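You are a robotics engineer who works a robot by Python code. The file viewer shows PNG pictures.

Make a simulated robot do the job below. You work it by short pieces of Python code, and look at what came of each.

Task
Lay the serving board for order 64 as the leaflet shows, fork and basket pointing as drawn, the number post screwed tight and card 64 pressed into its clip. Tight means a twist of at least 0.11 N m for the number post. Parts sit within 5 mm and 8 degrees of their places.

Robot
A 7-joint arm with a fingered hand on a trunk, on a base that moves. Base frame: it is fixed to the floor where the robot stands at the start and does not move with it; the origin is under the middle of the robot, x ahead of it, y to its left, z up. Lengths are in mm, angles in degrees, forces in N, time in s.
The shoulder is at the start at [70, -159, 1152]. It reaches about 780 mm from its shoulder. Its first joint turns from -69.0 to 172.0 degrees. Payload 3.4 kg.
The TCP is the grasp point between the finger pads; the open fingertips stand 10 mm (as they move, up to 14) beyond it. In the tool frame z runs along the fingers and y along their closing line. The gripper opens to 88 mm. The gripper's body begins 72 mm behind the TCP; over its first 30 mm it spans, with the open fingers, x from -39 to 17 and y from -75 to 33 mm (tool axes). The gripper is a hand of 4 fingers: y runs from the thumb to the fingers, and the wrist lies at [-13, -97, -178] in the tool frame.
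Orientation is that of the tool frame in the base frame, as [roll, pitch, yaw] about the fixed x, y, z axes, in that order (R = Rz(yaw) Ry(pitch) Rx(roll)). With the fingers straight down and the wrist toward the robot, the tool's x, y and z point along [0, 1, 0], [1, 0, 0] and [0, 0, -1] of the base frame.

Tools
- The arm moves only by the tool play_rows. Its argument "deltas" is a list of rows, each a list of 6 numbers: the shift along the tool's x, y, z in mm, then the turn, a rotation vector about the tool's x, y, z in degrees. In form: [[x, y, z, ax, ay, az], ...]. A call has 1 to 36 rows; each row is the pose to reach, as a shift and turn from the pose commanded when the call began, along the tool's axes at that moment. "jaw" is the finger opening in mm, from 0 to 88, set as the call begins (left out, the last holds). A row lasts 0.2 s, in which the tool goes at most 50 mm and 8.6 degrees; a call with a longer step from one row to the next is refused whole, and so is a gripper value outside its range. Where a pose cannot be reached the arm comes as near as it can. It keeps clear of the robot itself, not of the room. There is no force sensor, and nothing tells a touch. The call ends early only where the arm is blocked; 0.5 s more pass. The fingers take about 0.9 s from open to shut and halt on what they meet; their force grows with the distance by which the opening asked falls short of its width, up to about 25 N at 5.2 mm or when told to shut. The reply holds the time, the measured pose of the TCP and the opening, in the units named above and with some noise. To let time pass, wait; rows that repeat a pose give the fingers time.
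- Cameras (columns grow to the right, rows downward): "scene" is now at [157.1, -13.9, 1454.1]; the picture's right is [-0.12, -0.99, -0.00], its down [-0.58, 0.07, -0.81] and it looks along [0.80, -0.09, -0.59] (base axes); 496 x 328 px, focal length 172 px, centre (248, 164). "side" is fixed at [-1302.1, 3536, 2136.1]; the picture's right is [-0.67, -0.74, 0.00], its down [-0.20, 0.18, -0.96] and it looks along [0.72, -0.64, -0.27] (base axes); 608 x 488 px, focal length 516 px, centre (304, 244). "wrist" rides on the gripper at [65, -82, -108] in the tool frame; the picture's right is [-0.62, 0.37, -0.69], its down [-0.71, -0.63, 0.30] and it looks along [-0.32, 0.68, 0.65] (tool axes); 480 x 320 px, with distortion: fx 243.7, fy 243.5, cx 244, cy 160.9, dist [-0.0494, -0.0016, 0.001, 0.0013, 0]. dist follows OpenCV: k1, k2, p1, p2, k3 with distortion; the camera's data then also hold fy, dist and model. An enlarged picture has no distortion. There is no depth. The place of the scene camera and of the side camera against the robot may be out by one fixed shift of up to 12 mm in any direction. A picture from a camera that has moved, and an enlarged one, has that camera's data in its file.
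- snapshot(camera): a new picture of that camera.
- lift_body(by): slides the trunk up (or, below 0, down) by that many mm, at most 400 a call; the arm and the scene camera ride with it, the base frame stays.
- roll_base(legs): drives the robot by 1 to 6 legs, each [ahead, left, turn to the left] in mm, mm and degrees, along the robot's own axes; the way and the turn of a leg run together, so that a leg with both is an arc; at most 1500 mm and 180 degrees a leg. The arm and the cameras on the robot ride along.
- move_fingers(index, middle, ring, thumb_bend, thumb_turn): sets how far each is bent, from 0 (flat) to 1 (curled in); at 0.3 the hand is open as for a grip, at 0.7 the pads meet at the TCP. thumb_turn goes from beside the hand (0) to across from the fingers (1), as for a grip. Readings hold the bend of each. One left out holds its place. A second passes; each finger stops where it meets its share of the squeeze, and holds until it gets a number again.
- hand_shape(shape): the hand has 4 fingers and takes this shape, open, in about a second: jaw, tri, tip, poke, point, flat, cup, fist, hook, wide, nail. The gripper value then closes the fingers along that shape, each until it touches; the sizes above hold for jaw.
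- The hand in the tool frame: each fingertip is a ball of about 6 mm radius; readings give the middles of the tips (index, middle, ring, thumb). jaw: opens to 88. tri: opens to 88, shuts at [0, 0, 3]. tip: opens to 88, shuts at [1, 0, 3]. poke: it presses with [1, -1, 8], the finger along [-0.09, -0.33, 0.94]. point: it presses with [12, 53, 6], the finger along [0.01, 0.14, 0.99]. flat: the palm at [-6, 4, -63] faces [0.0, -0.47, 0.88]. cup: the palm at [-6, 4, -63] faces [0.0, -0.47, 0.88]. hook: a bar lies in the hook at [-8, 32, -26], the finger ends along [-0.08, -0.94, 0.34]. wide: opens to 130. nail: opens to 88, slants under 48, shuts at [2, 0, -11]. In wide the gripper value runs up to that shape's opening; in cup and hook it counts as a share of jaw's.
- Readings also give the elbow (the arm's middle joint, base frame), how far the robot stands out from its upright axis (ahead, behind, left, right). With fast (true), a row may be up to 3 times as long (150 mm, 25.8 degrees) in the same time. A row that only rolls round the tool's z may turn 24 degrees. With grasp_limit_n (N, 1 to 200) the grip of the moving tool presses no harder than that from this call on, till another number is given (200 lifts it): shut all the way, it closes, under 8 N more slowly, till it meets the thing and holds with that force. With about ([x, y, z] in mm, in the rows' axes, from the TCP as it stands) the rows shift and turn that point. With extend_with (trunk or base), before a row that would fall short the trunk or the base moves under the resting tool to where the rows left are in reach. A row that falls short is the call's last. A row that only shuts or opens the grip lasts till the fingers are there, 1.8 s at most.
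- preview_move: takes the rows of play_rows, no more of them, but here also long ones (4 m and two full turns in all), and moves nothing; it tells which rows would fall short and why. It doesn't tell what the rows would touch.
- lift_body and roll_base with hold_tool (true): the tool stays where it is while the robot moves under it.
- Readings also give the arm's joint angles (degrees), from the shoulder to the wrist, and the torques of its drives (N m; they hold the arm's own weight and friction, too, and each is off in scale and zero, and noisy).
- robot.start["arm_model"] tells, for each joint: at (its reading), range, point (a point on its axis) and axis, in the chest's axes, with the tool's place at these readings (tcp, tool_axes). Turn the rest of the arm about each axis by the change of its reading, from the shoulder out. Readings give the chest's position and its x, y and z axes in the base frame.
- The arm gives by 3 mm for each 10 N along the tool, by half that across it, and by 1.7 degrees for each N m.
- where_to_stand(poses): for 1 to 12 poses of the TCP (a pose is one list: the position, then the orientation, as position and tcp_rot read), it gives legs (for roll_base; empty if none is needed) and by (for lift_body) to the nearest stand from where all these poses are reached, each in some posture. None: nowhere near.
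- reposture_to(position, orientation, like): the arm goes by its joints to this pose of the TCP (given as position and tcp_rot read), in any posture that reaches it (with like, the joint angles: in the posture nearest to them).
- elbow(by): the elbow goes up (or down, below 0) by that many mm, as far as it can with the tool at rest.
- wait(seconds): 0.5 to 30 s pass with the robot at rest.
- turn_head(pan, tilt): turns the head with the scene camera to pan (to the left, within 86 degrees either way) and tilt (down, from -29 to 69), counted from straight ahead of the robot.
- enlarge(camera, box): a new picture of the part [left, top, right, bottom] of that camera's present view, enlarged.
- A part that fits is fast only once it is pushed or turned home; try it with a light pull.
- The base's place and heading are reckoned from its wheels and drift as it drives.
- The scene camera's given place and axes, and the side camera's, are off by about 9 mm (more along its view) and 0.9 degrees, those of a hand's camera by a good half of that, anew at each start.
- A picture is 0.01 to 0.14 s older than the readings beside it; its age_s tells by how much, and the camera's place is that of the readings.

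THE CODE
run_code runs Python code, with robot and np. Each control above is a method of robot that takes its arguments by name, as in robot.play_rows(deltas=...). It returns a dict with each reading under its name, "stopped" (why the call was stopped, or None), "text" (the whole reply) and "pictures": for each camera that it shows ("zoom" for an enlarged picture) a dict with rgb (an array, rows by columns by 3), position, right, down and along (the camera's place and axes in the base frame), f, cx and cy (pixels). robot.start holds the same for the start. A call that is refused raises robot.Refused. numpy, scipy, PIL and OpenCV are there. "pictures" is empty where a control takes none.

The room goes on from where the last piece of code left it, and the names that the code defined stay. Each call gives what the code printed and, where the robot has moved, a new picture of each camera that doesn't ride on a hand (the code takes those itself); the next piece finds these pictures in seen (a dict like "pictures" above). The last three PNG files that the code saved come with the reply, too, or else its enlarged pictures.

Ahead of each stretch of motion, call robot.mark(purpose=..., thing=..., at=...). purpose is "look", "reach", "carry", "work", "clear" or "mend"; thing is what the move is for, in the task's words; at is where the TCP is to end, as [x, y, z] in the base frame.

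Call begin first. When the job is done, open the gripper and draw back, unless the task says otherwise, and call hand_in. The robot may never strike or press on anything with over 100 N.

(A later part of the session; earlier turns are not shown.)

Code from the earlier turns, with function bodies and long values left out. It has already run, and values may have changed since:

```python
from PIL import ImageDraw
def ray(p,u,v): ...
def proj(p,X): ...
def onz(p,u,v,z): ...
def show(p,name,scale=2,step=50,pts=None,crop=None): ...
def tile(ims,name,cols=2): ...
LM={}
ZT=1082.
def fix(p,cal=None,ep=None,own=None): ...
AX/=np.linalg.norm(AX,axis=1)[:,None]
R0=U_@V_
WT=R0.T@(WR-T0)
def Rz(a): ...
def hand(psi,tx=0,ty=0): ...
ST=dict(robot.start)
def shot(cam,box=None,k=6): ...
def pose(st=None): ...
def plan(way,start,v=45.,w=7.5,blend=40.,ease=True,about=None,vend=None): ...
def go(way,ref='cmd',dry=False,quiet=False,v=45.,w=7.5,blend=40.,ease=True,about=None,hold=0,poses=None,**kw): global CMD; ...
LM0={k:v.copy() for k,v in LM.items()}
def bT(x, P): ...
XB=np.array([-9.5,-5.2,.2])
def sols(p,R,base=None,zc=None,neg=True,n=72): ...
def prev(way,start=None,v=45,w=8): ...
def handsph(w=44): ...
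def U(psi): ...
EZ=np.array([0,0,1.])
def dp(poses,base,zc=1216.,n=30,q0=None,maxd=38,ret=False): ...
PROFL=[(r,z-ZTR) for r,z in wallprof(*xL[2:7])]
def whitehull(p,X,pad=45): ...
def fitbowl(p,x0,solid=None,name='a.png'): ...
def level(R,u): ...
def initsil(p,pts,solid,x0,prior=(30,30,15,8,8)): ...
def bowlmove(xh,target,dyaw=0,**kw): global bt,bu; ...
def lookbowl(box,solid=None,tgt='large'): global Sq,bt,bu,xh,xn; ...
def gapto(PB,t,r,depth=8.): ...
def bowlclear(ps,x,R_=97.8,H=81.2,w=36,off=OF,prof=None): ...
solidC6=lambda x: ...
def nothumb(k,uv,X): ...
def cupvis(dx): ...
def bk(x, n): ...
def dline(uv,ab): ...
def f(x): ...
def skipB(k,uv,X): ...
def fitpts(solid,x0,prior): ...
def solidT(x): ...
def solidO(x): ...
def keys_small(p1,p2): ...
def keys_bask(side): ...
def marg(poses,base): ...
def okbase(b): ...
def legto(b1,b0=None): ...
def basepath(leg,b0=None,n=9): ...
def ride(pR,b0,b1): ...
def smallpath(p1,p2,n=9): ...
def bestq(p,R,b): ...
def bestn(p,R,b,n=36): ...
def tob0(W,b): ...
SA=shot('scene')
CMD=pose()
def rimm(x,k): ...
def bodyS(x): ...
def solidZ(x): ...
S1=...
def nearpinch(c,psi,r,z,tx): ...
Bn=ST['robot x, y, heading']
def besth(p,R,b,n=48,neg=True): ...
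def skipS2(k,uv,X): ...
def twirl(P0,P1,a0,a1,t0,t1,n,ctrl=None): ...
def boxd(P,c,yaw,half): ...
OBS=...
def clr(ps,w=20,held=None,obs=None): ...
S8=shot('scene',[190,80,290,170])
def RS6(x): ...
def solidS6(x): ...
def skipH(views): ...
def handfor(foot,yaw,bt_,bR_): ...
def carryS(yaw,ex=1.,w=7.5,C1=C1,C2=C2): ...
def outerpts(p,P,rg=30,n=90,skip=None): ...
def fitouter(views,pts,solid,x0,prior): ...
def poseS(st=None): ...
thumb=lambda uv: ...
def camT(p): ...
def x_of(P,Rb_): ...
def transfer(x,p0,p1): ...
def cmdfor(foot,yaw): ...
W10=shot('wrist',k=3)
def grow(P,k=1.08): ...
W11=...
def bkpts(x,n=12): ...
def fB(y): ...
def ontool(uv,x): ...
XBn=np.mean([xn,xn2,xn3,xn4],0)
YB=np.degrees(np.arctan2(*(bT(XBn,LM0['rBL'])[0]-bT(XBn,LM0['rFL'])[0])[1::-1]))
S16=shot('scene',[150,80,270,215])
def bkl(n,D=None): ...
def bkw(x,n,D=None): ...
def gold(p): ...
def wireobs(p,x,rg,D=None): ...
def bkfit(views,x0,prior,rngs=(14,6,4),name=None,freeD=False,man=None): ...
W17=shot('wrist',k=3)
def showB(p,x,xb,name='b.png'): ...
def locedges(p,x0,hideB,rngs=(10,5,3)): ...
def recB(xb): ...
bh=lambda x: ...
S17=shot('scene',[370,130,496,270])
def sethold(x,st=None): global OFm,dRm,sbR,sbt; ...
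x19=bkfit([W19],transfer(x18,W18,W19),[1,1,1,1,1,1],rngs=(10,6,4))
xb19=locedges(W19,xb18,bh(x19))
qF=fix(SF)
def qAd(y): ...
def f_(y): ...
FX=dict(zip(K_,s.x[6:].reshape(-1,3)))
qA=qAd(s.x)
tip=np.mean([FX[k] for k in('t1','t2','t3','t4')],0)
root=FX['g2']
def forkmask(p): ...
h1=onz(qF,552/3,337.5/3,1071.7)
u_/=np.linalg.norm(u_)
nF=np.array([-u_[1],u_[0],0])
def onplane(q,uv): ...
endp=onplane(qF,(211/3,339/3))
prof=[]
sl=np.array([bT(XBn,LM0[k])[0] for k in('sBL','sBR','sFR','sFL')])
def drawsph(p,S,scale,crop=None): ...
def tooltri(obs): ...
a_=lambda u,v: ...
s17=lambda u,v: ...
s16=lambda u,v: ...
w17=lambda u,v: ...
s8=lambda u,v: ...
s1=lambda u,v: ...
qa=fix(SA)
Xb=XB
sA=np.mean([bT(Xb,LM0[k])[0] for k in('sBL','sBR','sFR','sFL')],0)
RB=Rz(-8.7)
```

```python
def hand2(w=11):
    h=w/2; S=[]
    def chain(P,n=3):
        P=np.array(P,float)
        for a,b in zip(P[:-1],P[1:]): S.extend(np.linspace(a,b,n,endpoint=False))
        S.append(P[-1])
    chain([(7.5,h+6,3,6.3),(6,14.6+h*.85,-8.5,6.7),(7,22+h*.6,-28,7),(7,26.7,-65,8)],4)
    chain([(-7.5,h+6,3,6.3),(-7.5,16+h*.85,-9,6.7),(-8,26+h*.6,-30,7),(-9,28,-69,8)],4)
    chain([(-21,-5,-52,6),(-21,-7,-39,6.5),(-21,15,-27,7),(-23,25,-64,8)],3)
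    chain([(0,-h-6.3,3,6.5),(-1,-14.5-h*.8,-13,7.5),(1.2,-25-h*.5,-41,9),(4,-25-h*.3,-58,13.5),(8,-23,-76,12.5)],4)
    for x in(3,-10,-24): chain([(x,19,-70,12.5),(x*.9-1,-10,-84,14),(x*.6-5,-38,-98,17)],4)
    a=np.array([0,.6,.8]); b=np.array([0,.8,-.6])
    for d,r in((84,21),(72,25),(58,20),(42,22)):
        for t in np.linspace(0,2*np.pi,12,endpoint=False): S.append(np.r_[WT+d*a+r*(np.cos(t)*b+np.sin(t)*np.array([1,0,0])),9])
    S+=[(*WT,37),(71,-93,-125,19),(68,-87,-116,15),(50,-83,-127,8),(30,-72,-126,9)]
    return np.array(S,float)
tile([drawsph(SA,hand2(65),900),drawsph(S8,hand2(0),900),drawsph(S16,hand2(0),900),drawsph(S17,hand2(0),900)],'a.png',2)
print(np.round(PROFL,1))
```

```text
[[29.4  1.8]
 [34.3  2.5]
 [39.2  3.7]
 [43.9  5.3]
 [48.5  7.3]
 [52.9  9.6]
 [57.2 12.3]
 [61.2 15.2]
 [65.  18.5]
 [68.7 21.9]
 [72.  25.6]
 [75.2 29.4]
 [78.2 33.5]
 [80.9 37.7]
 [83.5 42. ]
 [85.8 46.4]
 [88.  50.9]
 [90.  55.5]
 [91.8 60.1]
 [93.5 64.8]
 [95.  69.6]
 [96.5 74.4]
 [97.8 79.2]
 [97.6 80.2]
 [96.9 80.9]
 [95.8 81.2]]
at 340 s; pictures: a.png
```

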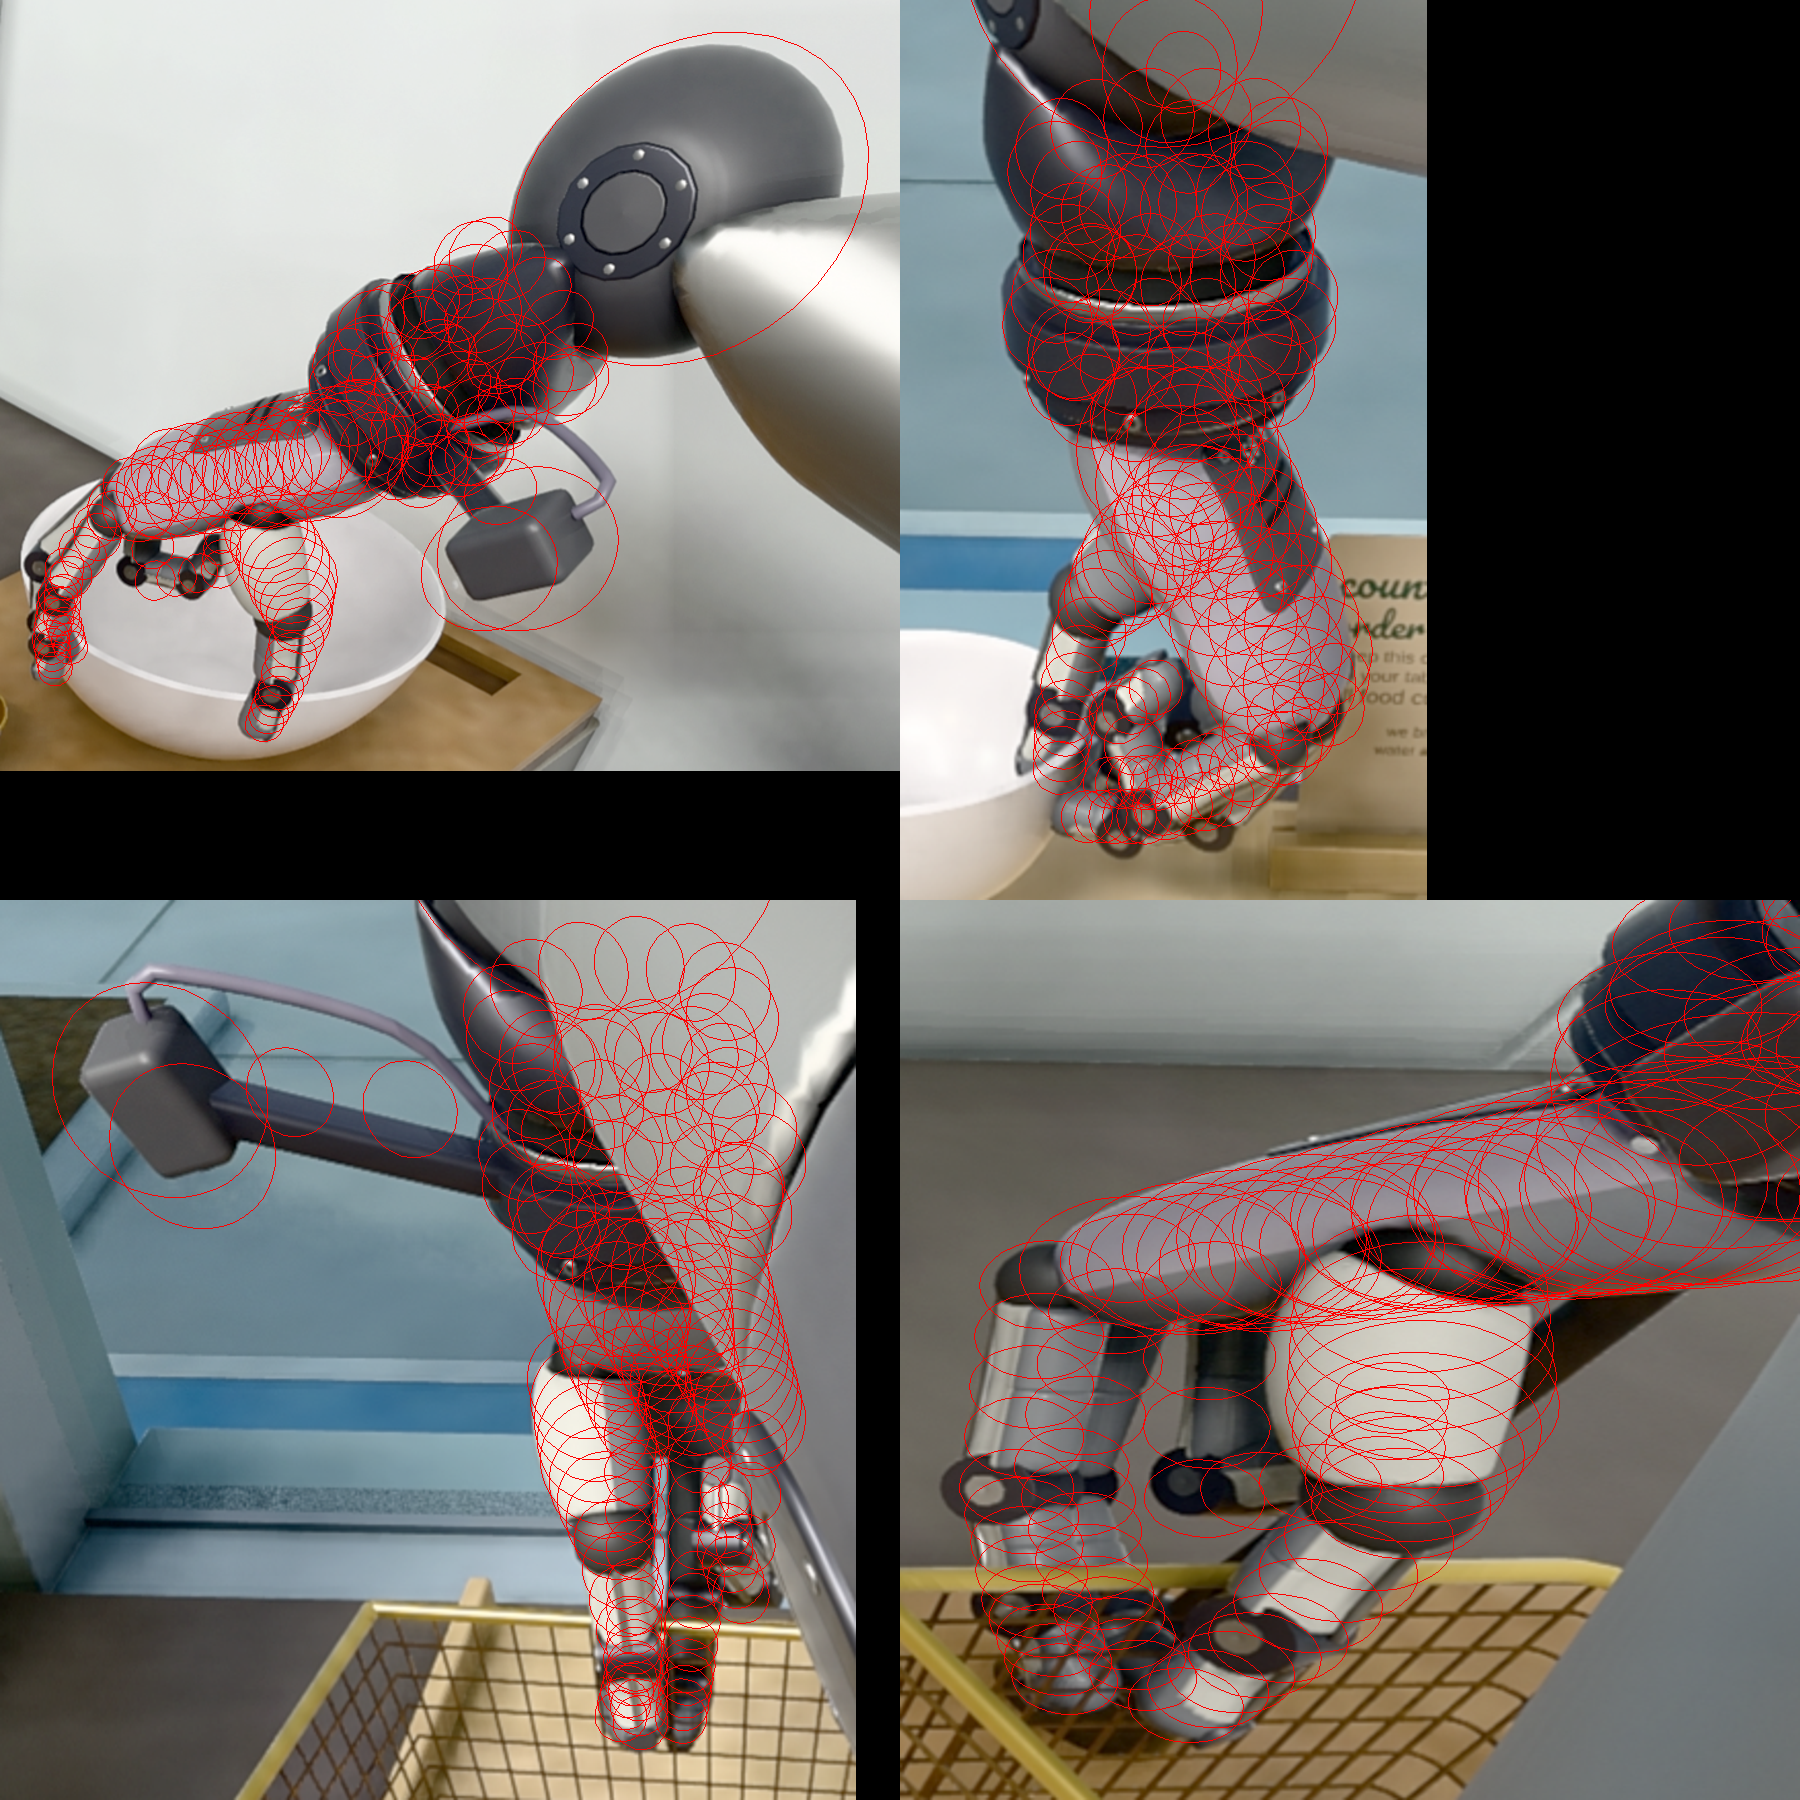

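```python
PL=np.array(PROFL); PLd=np.c_[np.interp(np.linspace(0,len(PL)-1,120),np.arange(len(PL)),PL[:,0]),np.interp(np.linspace(0,len(PL)-1,120),np.arange(len(PL)),PL[:,1])]
def slotclr(p,R,w=12):
    # slot frame: x along the slot (away from the robot), y to the left, z world
    S=hand2(w); P=S[:,:3]@R.T+p; rz=np.c_[np.linalg.norm(P[:,:2]-[.4,126.2],axis=1),P[:,2]-1062.7]
    d=np.linalg.norm(rz[:,None]-(PLd-[1.5,0])[None],axis=2).min(1)-1.5-S[:,3]; wl=P[:,1]+44.5+.017*P[:,0]-S[:,3]
    return round(d.min(),1),round(wl.min(),1)
for s_ in(15,22,28,68,92):
    print(s_,[(b,tx,slotclr(np.array([s_-94,0,1079.5]),hand(-90,tx,b),20)) for b,tx in((0,0),(5,0),(12,0),(12,2),(20,0))])
print(hand(-90,0,10)[:,2])
```

```text
15 [(0, 0, (np.float64(12.9), np.float64(4.0))), (5, 0, (np.float64(16.0), np.float64(4.0))), (12, 0, (np.float64(20.6), np.float64(3.9))), (12, 2, (np.float64(22.1), np.float64(2.9))), (20, 0, (np.float64(26.2), np.float64(3.9)))]
22 [(0, 0, (np.float64(8.8), np.float64(4.1))), (5, 0, (np.float64(11.7), np.float64(4.1))), (12, 0, (np.float64(16.1), np.float64(4.0))), (12, 2, (np.float64(17.7), np.float64(3.0))), (20, 0, (np.float64(21.5), np.float64(4.0)))]
28 [(0, 0, (np.float64(5.6), np.float64(4.2))), (5, 0, (np.float64(8.3), np.float64(4.2))), (12, 0, (np.float64(12.4), np.float64(4.1))), (12, 2, (np.float64(14.0), np.float64(3.1))), (20, 0, (np.float64(17.6), np.float64(4.1)))]
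68 [(0, 0, (np.float64(-9.6), np.float64(4.9))), (5, 0, (np.float64(-8.4), np.float64(4.9))), (12, 0, (np.float64(-6.2), np.float64(4.8))), (12, 2, (np.float64(-4.5), np.float64(3.8))), (20, 0, (np.float64(-2.9), np.float64(4.8)))]
92 [(0, 0, (np.float64(-12.0), np.float64(5.3))), (5, 0, (np.float64(-12.0), np.float64(5.3))), (12, 0, (np.float64(-11.3), np.float64(5.2))), (12, 2, (np.float64(-9.6), np.float64(4.2))), (20, 0, (np.float64(-9.8), np.float64(5.2)))]
[ 0.17 -0.   -0.98]
at 340 s; pictures: none, as the robot has not moved
```

```python
pf=np.array(prof); zc=lambda s_:np.interp(s_,pf[:,0],pf[:,1]); PSF=np.degrees(np.arctan2(u_[1],u_[0]))-90; BET=9.
def forkgrip(s_,dz=0,psi=PSF): R=hand(psi,0,BET); c_=endp+u_*s_; c_[2]=zc(s_)+dz; return c_-3*R[:,2],R
pg,Rg=forkgrip(27,-.5); print(pg,PSF)
S_=[(m,q,e) for m,q,e,J in sols(pg,Rg,Bn,1216,n=48) if q[0]>40]
for m,q,e in sorted(S_,key=lambda a:a[2][1]): print(round(m),q.round(),e.round())
sc0=sl.mean(0)
def slotpose(X,z,tx=0,b=7): return np.r_[(sc0+X*U(YB))[:2],z],hand(YB-90,tx,b)
path=[slotpose(-200,1120),slotpose(-195,1085),slotpose(-130,1082),slotpose(-67,1080)]
for b in[(257,2,-30),(230,-60,-30),(200,-100,-30),(230,-100,-15),(200,-60,-45),(260,-60,-9),(150,-100,-45)]:
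    print(b,okbase(b),[(round(m),e.round()) for m,q,e in [besth(p,R,b) for p,R in path[::3]]],besth(*path[-1],b)[1].round())
```

```text
[ 683.46  147.69 1071.87] -190.2405388529797
10 [  96.   52.   88.  111.  -49. -105.  -92.] [ 656.  -93. 1236.]
6 [  86.   51.  101.  111.  -53. -109.  -88.] [ 658.  -91. 1207.]
15 [ 106.   51.   77.  111.  -46. -100.  -96.] [ 653.  -91. 1264.]
1 [  76.   50.  112.  111.  -56. -114.  -84.] [ 659.  -86. 1179.]
19 [ 115.   49.   65.  111.  -42.  -96. -101.] [ 650.  -86. 1292.]
23 [ 123.   46.   55.  111.  -38.  -92. -105.] [ 645.  -77. 1319.]
27 [ 130.   42.   47.  111.  -34.  -88. -110.] [ 640.  -64. 1344.]
30 [ 136.   37.   39.  111.  -29.  -85. -115.] [ 633.  -49. 1368.]
30 [ 140.   32.   32.  111.  -24.  -83. -121.] [ 627.  -30. 1389.]
26 [ 144.   27.   27.  111.  -19.  -80. -127.] [ 619.  -10. 1407.]
24 [ 146.   21.   21.  111.  -13.  -79. -133.] [ 612.   14. 1423.]
21 [ 149.   15.   17.  111.   -8.  -78. -139.] [ 604.   39. 1435.]
20 [ 150.    9.   12.  111.   -2.  -77. -145.] [ 596.   65. 1443.]
19 [ 151.    3.    8.  111.    4.  -77. -151.] [ 588.   92. 1448.]
15 [ 152.   -4.    4.  111.   10.  -78. -157.] [ 581.  120. 1449.]
9 [ 152.  -10.    0.  111.   15.  -79. -163.] [ 573.  148. 1447.]
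3 [ 152.  -16.   -4.  111.   21.  -81. -169.] [ 567.  175. 1441.]
(257, 2, -30) True [(20, array([ 132., -429., 1237.])), (51, array([ 260., -444., 1273.]))] [ 116.   59.   52.   58. -104.  -64.   74.]
(230, -60, -30) True [(-1, array([0., 0., 0.])), (46, array([ 222., -503., 1289.]))] [ 124.   59.   46.   75. -107.  -69.   88.]
(200, -100, -30) True [(22, array([  76., -532., 1228.])), (44, array([ 209., -537., 1306.]))] [ 126.   54.   42.   80. -105.  -71.   97.]
(230, -100, -15) True [(28, array([  87., -492., 1251.])), (27, array([ 204., -547., 1214.]))] [ 131.   92.   57.   94. -127.  -88.   86.]
(200, -60, -45) True [(40, array([  91., -480., 1316.])), (49, array([ 240., -472., 1291.]))] [111.  26.  50.  51. -92. -63.  83.]
(260, -60, -9) True [(23, array([ 138., -450., 1178.])), (35, array([ 224., -496., 1227.]))] [  83.  103.  102.   89. -123.  -80.   79.]
(150, -100, -45) True [(41, array([  76., -517., 1332.])), (43, array([ 220., -503., 1272.]))] [ 104.   21.   65.   49. -103.  -72.   86.]
at 340 s; pictures: none, as the robot has not moved
```

```python
wd3=np.cos(np.radians(13))*EZ+np.sin(np.radians(13))*U(YB); up=(CMD[0]+wd3*54+[0,4,0],CMD[1])
hov=(pg+[0,0,22],Rg); Wf=[]
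for t_ in np.linspace(0,1,11)[1:]:
    P_=(1-t_)**3*up[0]+3*t_*(1-t_)**2*np.array([715,-150,1200])+3*t_*t_*(1-t_)*(hov[0]+[5,-60,70])+t_**3*hov[0]; Wf.append((P_,hand(-6+(PSF+360+6)*t_,29*max(0,1-t_*1.25),BET*t_)))
psf=plan(Wf,up,45,8,20); OBS['bask']=([626,-327,1103],YB,[62,72,44])
print(len(psf),clr(psf,30,obs=['c64','post','c46','bask']),min(np.linalg.norm(p+R@WT-[855,15,1476]) for p,R in psf))
prev([up]+Wf+[(pg,Rg)]); 
Wr=[(pg+[0,0,25],Rg)]+[(pg+np.array([40*np.sin(np.pi*t_)-60*t_,-250*t_**2,25+95*t_]),hand(PSF+360-(PSF+360+90)*t_,0,BET)) for t_ in np.linspace(0,1,11)[1:]]
prev([up]+Wf+[(pg,Rg)]+Wr);
```

```text
24 {'c64': (51, 0), 'post': (59, 0), 'c46': (192, 20), 'bask': (16, 0)} 177.63593436075402
24 every row is in reach
fingertips at the last pose, as now bent (base frame): [[677.0, 141.0, 1070.0], [679.0, 156.0, 1068.0], [691.0, 177.0, 1123.0], [690.0, 147.0, 1070.0]]
36 would fall short: row 25, 26, 27, 28, 29, 30, 31, 32, 33, 34, 35, 36 (row 25: the arm would meet the robot's body; short by 7.0 mm and 7.0 degrees; the last pose is in reach with the trunk moved by -50.0 mm; with extend_with the robot looks for a place from which the rows are in reach)
fingertips at the last pose, as now bent (base frame): [[631.0, -108.0, 1191.0], [615.0, -108.0, 1188.0], [593.0, -100.0, 1243.0], [623.0, -96.0, 1190.0]]
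at 340 s; pictures: scene, side
```

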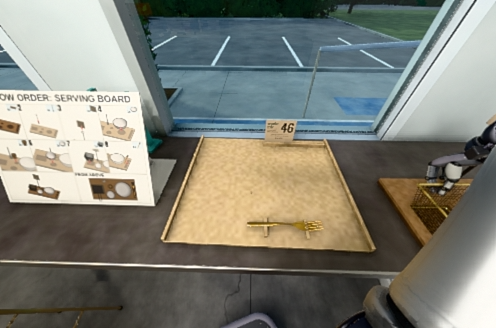

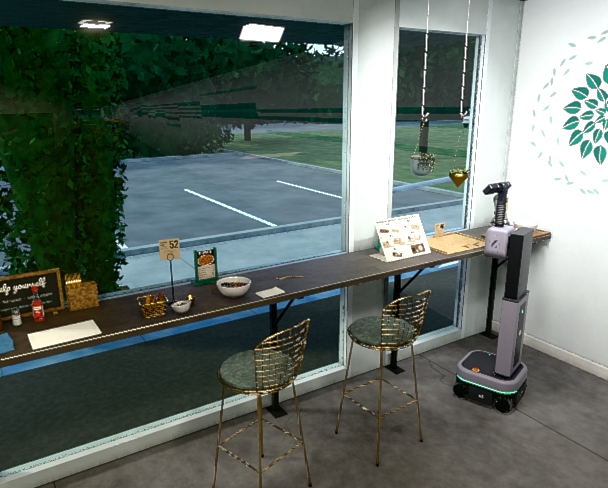

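```python
def wristpath(p0,R0_,w1,a0,a1,ctrl,n=10,b0=BET,b1=BET):
    w0=p0+R0_@WT; out=[]
    for t_ in np.linspace(0,1,n+1)[1:]:
        w=(1-t_)**2*w0+2*t_*(1-t_)*np.array(ctrl)+t_*t_*np.array(w1); R=hand(a0+(a1-a0)*t_,0,b0+(b1-b0)*t_); out.append((w-R@WT,R))
    return out
B2=(200,-60,-45)
Wr=wristpath(pg+[0,0,30],Rg,[720,-130,1365],PSF+360,-55,[800,40,1310])
print([(p.round(),(p+163*R[:,0]).round()) for p,R in Wr])
r,_=prev([up]+Wf[1::2]+[(pg,Rg),(pg+[0,0,30],Rg)]+Wr,v=60,w=12)
print(dp(plan(Wr,(pg+[0,0,30],Rg),45,8,20),Bn,n=48,q0=[144,27,27,111,-19,-80,-127]))
leg=legto(B2); bp=basepath(leg); print(leg,[round(max((Rz(b[2])@[125,s*170,0]+[b[0],b[1],0])@U(-8.6) for s in(-1,1))) for b in bp])
rp=[ride(Wr[-1],bp[0],b) for b in bp]; print([(p.round(),(p+163*R[:,0]).round()) for p,R in rp]); print(clr(rp,12,np.c_[np.linspace(-27,163,20),np.zeros(20),np.full(20,3.)],obs=['c64','post','bask','large']))
```

```text
[(array([ 685.,  162., 1109.]), array([ 598.,   27., 1134.])), (array([ 699.,  173., 1116.]), array([ 567.,   81., 1142.])), (array([ 726.,  175., 1124.]), array([ 569.,  140., 1150.])), (array([ 760.,  162., 1133.]), array([ 601.,  190., 1158.])), (array([ 795.,  133., 1141.]), array([ 659.,  220., 1167.])), (array([ 825.,   88., 1151.]), array([ 733.,  220., 1176.])), (array([ 845.,   29., 1160.]), array([ 811.,  186., 1186.])), (array([ 851.,  -41., 1170.]), array([ 879.,  118., 1196.])), (array([ 838., -115., 1181.]), array([ 925.,   21., 1206.])), (array([ 809., -186., 1191.]), array([ 940.,  -94., 1217.]))]
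36 every row is in reach
fingertips at the last pose, as now bent (base frame): [[818.0, -186.0, 1190.0], [805.0, -195.0, 1188.0], [782.0, -201.0, 1243.0], [804.0, -181.0, 1190.0]]
(10, 30)
[-46.5119476193554, -316.3006958474499, -54.800000000000004] [471, 460, 441, 429, 438, 441, 437, 426, 408]
[(array([ 809., -186., 1191.]), array([ 940.,  -94., 1217.])), (array([ 756., -280., 1191.]), array([ 898., -204., 1217.])), (array([ 692., -366., 1191.]), array([ 842., -308., 1217.])), (array([ 619., -445., 1191.]), array([ 775., -405., 1217.])), (array([ 536., -514., 1191.]), array([ 696., -493., 1217.])), (array([ 446., -573., 1191.]), array([ 607., -571., 1217.])), (array([ 350., -620., 1191.]), array([ 510., -637., 1217.])), (array([ 249., -656., 1191.]), array([ 406., -692., 1217.])), (array([ 144., -679., 1191.]), array([ 295., -734., 1217.]))]
{'c64': (23, 2, 52, 3), 'post': (17, 2, 7, 3), 'bask': (34, 2, 37, 2), 'large': (38, 4, 47, 5)}
at 340 s; pictures: scene, side
```

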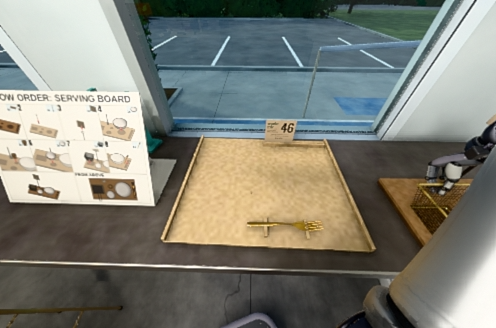

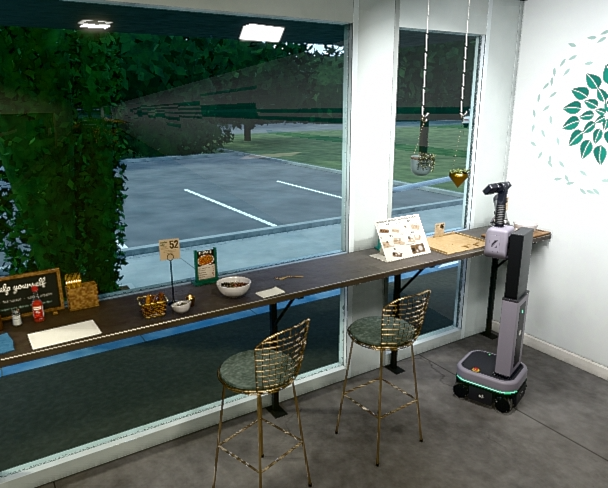

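```python
robot.mark(purpose='clear',thing='basket',at=[float(v) for v in up[0]])
go(None,poses=[CMD]*2+plan([up],CMD,16,8,10),jaw=30); W20=shot('wrist',k=3)
x20=bkfit([W20],np.r_[x19[:2],1062.5,0,0,x19[5]],[2,2,2,1,1,1],rngs=(14,6,4)); xb20=locedges(W20,xb19,bh(x20)); c,yb=recB(xb20); print('wrist: off',x20[:3]-c,x20[5]-yb); showB(W20,x20,xb20)
```

```text
{'time': 342.7, 'position': [692.2, -327.6, 1173.1], 'tcp_rot': [-150.9, 0.5, 84.1], 'width': 29.8, 'bend': [0.56, 0.57, 0.95, 0.56, 1.0], 'fingertips': [[7.4, 21.3, 3.1], [-8.1, 21.5, 3.8], [-21.0, -5.9, -47.8], [0.1, -21.5, 2.1]], 'joint angles': [155.8, 31.6, -67.6, 66.3, 18.5, -71.8, -59.7], 'joint torques': [4.38, -13.88, -0.17, -4.11, 0.1, -0.02, 0.02], 'elbow': [559.2, -81.8, 1416.4], 'chest position': [334.3, 213.5, 1216.0], 'robot x, y, heading': [334.7, 216.6, 9.8]}
meas-cmd [-0.83 -0.03  2.63] [-0.25  0.13  0.37]
basket [ 626.48 -325.55 1061.65   -0.06    0.17   -8.1 ] sd [0.15 0.69 0.46 0.47 0.16 0.09] [{'rF': 11, 'rL': 15, 'bF': 16, 'bN': 16}] med 0.19
fit [-8.24 -8.76  0.16] sd [0.16 0.04 0.03] n [41] med 0.02
wrist: off [-0.46  0.91 -9.1 ] 0.280389889191623
at 343 s; pictures: scene, side, b.png
```

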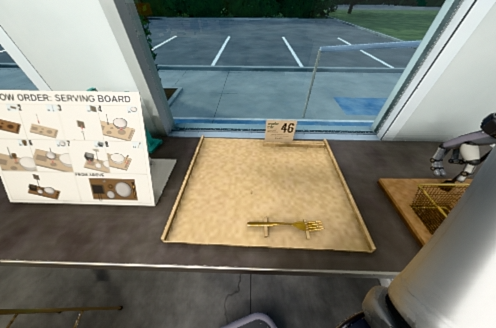

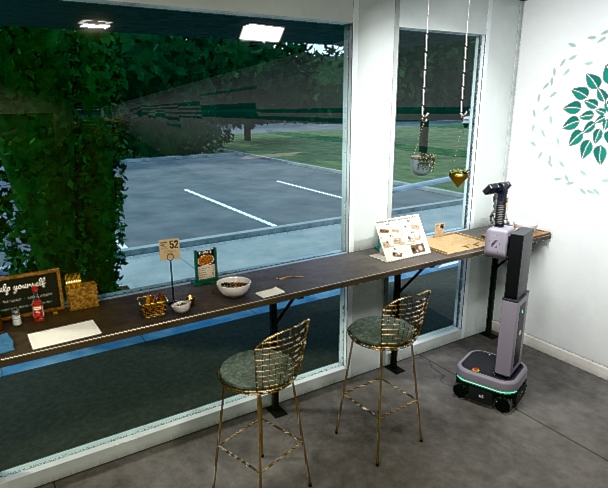

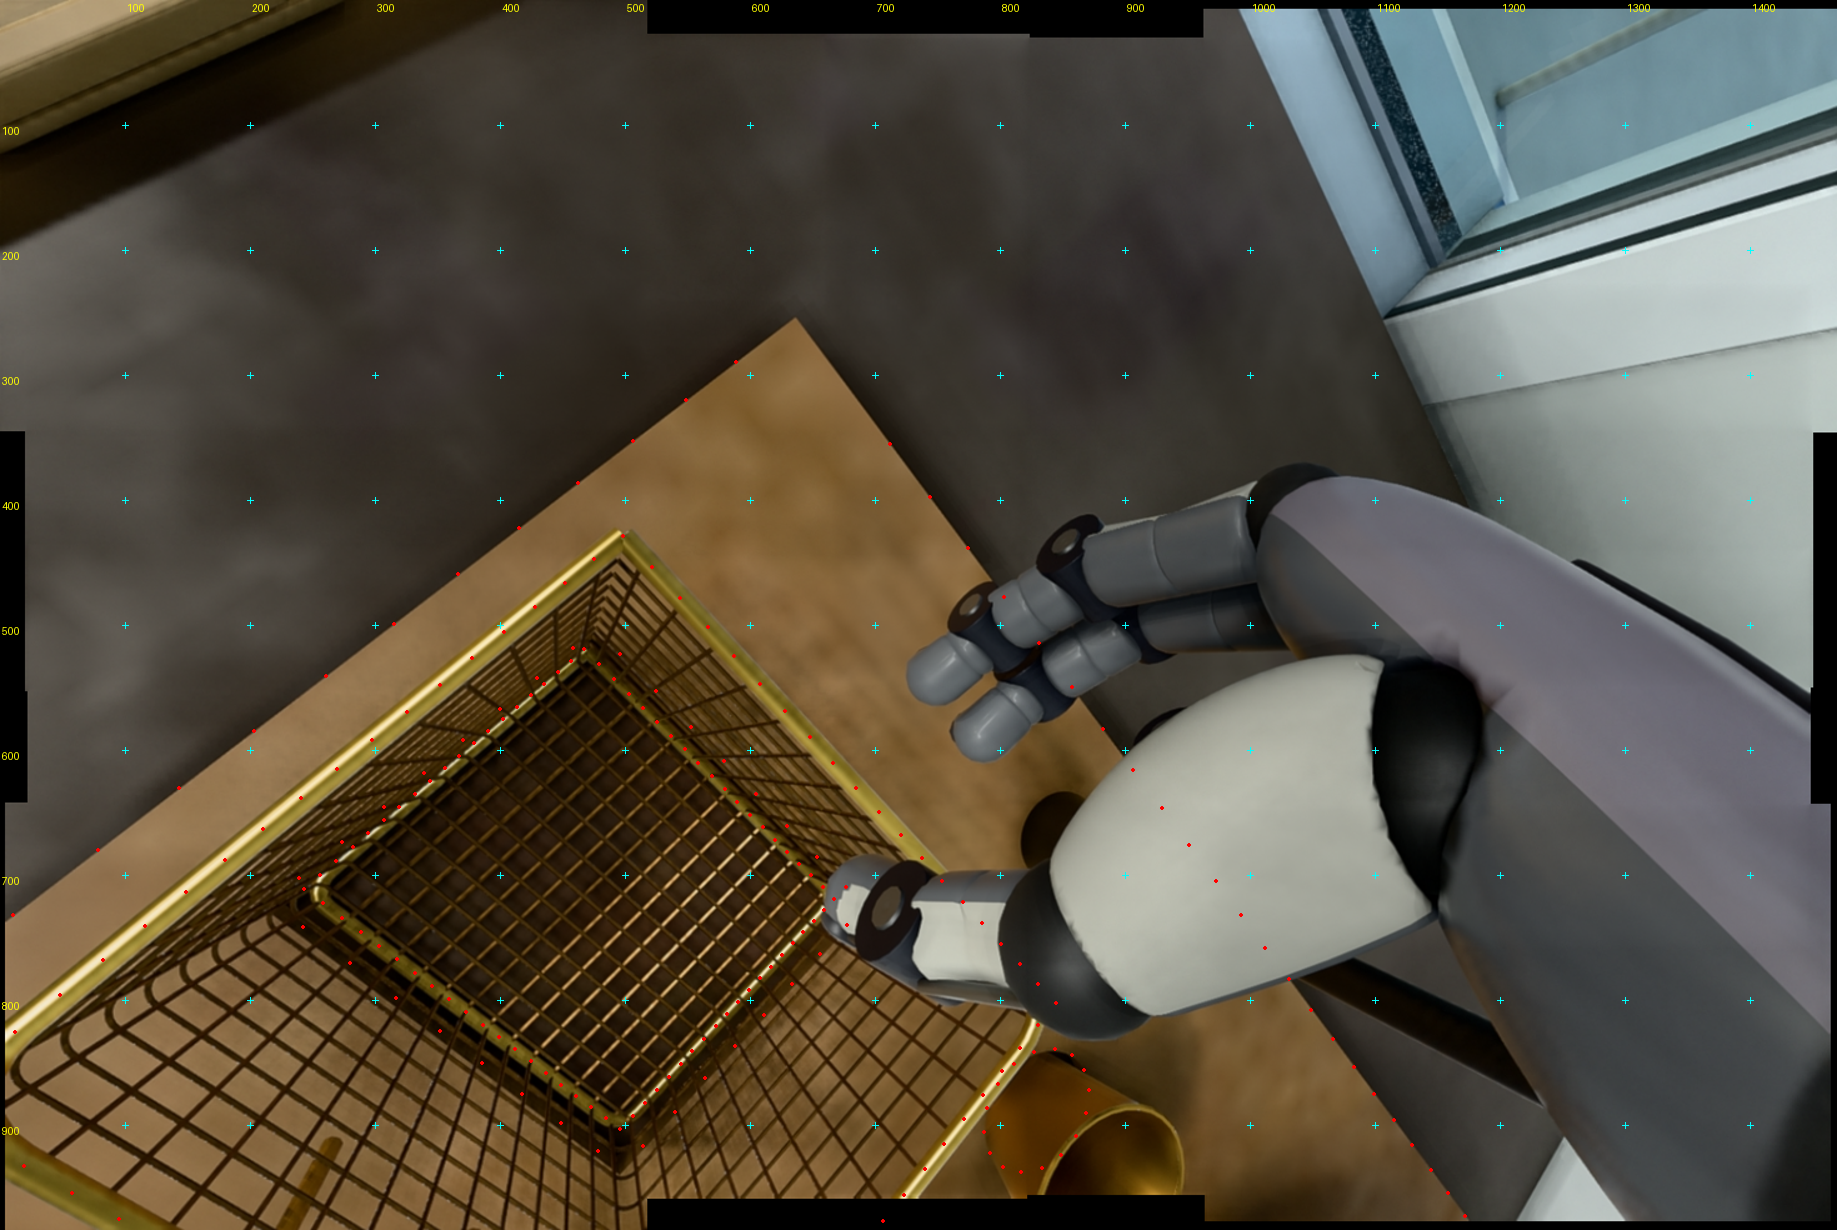

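```python
hov=(pg+[0,0,16],Rg); Wf=[]
for t_ in np.linspace(0,1,11)[1:]:
    P_=(1-t_)**3*CMD[0]+3*t_*(1-t_)**2*np.array([715,-150,1200])+3*t_*t_*(1-t_)*(hov[0]+[5,-40,70])+t_**3*hov[0]; Wf.append((P_,hand(-6+(PSF+360+6)*t_,29*max(0,1-t_*1.25),BET*t_)))
psf=plan(Wf,CMD,45,8,20); r=go(None,poses=psf,dry=True)
if 'every row' in r['text']:
    robot.mark(purpose='reach',thing='fork',at=[float(v) for v in pg]); go(None,poses=psf,jaw=26)
    W21=shot('wrist',k=3); S21=shot('scene',[225,170,345,250]); show(W21,'b.png',1.25,100); show(S21,'a.png',2.4,0)
```

```text
24 rows; every row is in reach
fingertips at the last pose, as now bent (base frame): [[661.0, 143.0, 1086.0], [663.0, 158.0, 1083.0], [694.0, 174.0, 1131.0], [704.0, 143.0, 1086.0]]
{'time': 348.0, 'position': [682.9, 147.2, 1088.5], 'tcp_rot': [180.0, -9.0, -100.1], 'width': 26.6, 'bend': [0.58, 0.59, 0.95, 0.57, 1.0], 'fingertips': [[6.8, 19.6, 4.6], [-8.0, 18.7, 3.3], [-21.1, -6.3, -46.6], [0.2, -20.4, 1.9]], 'joint angles': [154.2, -1.3, 6.4, 110.9, 7.6, -80.3, -154.1], 'joint torques': [6.29, 1.64, 1.03, -2.57, -0.03, -0.26, 0.03], 'elbow': [571.5, 105.4, 1457.4], 'chest position': [335.9, 215.4, 1216.0], 'robot x, y, heading': [334.7, 216.6, 9.8]}
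meas-cmd [-0.56 -0.49  0.63] [0.   0.   0.14]
at 348 s; pictures: scene, side, b.png, a.png
```

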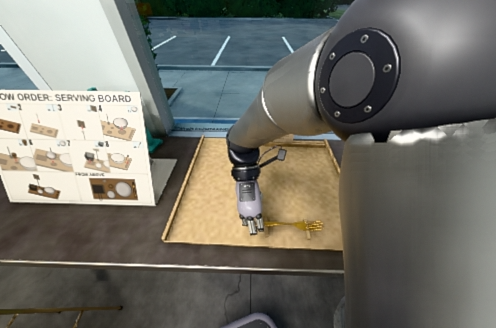

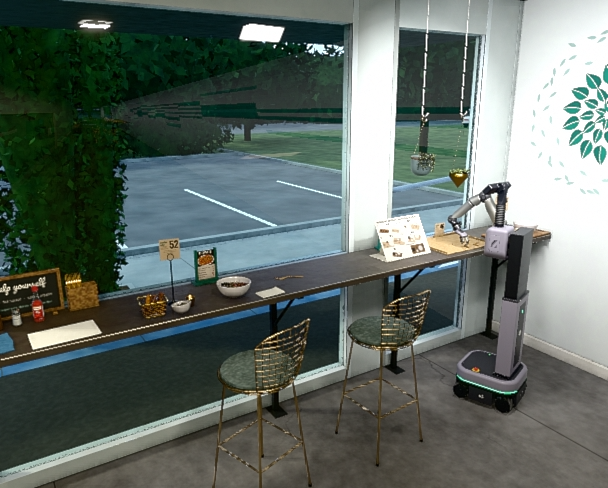

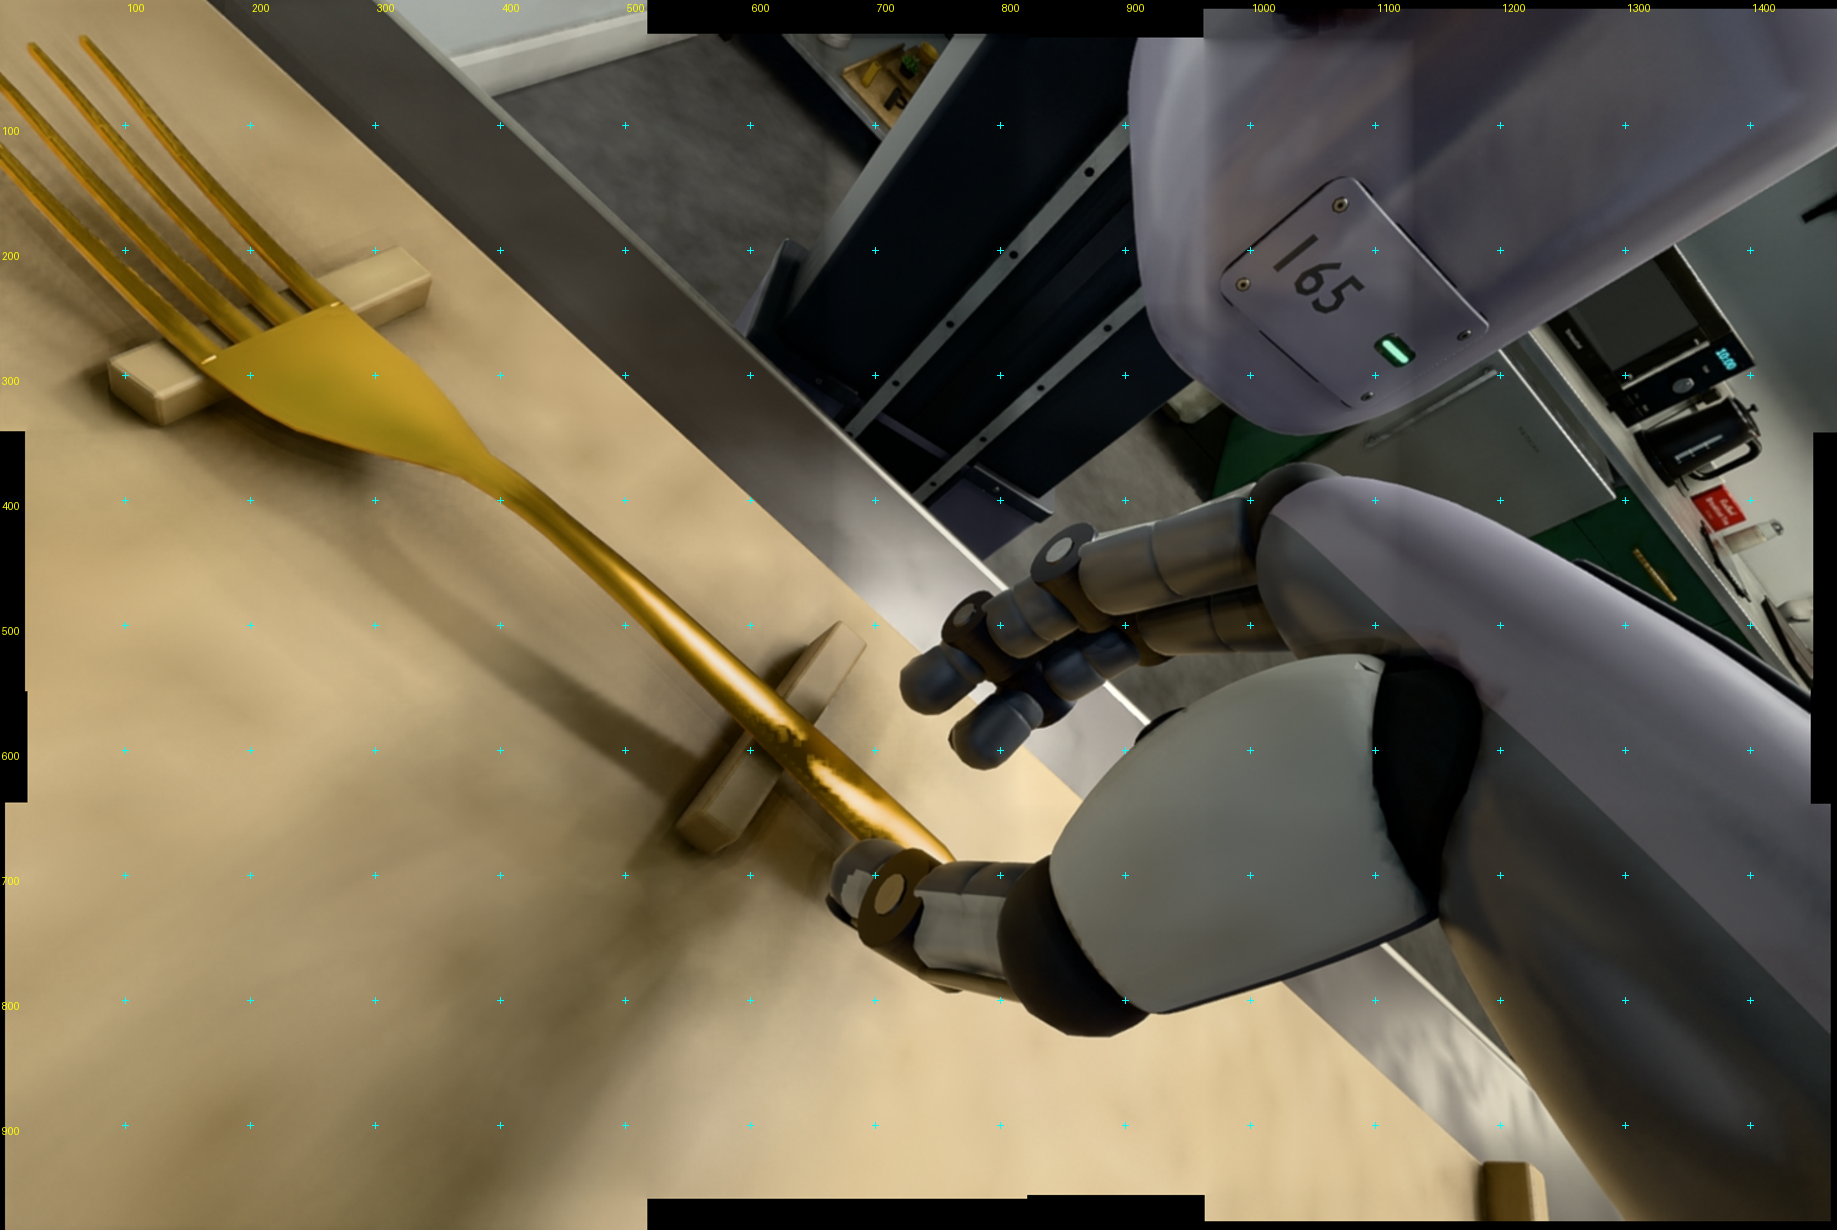

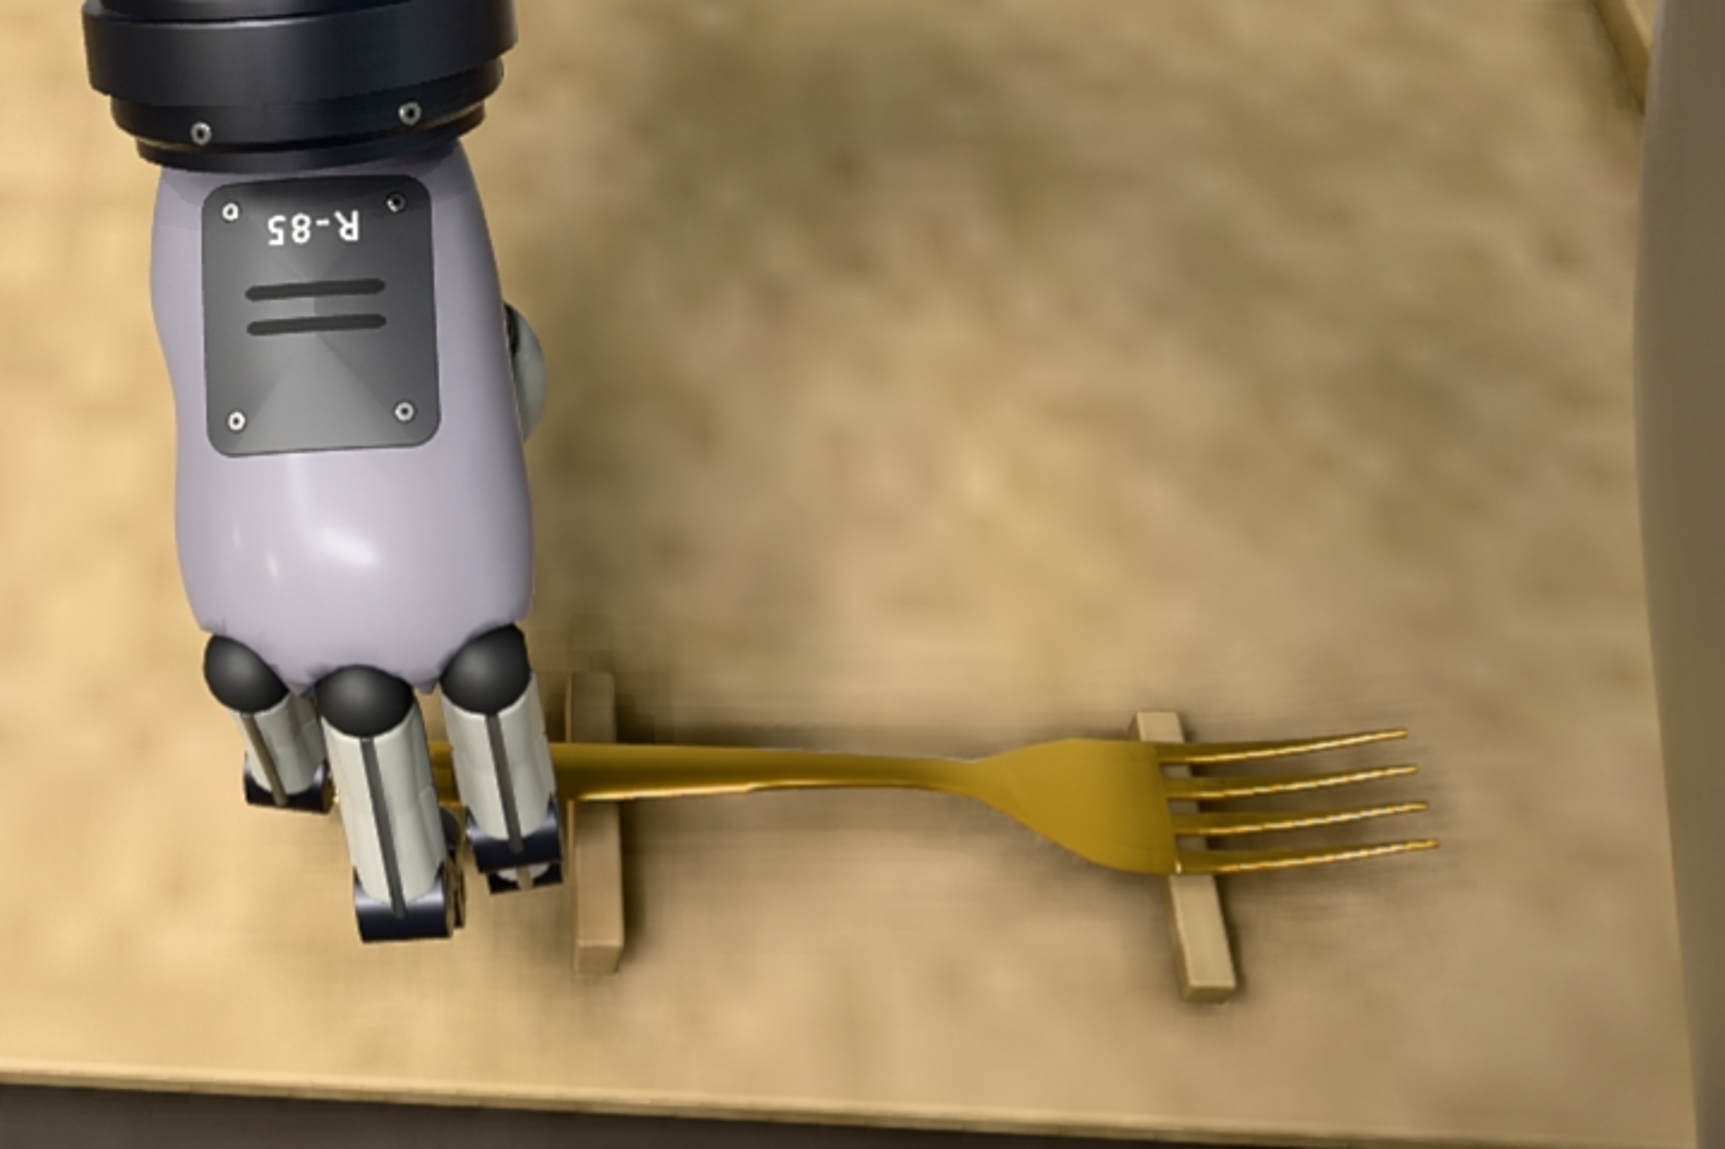

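```python
q=fix(W21); cl=np.array([np.r_[(endp+u_*s_)[:2],zc(s_)] for s_ in np.arange(0,149,6)]); wv=np.interp(np.arange(0,149,6),pf[:,0],pf[:,2])[:,None]*nF/2
pts=proj(q,np.vstack([list(FX.values()),cl+wv,cl-wv]))
show(W21,'a.png',4,20,pts=pts,crop=(0,0,440,420)); show(W21,'b.png',4,20,pts=np.vstack([pts,proj(q,np.array(ST['fingertips'])@pose()[1].T+pose()[0])]),crop=(400,360,860,780))
```

```text
at 348 s; pictures: a.png, b.png
```

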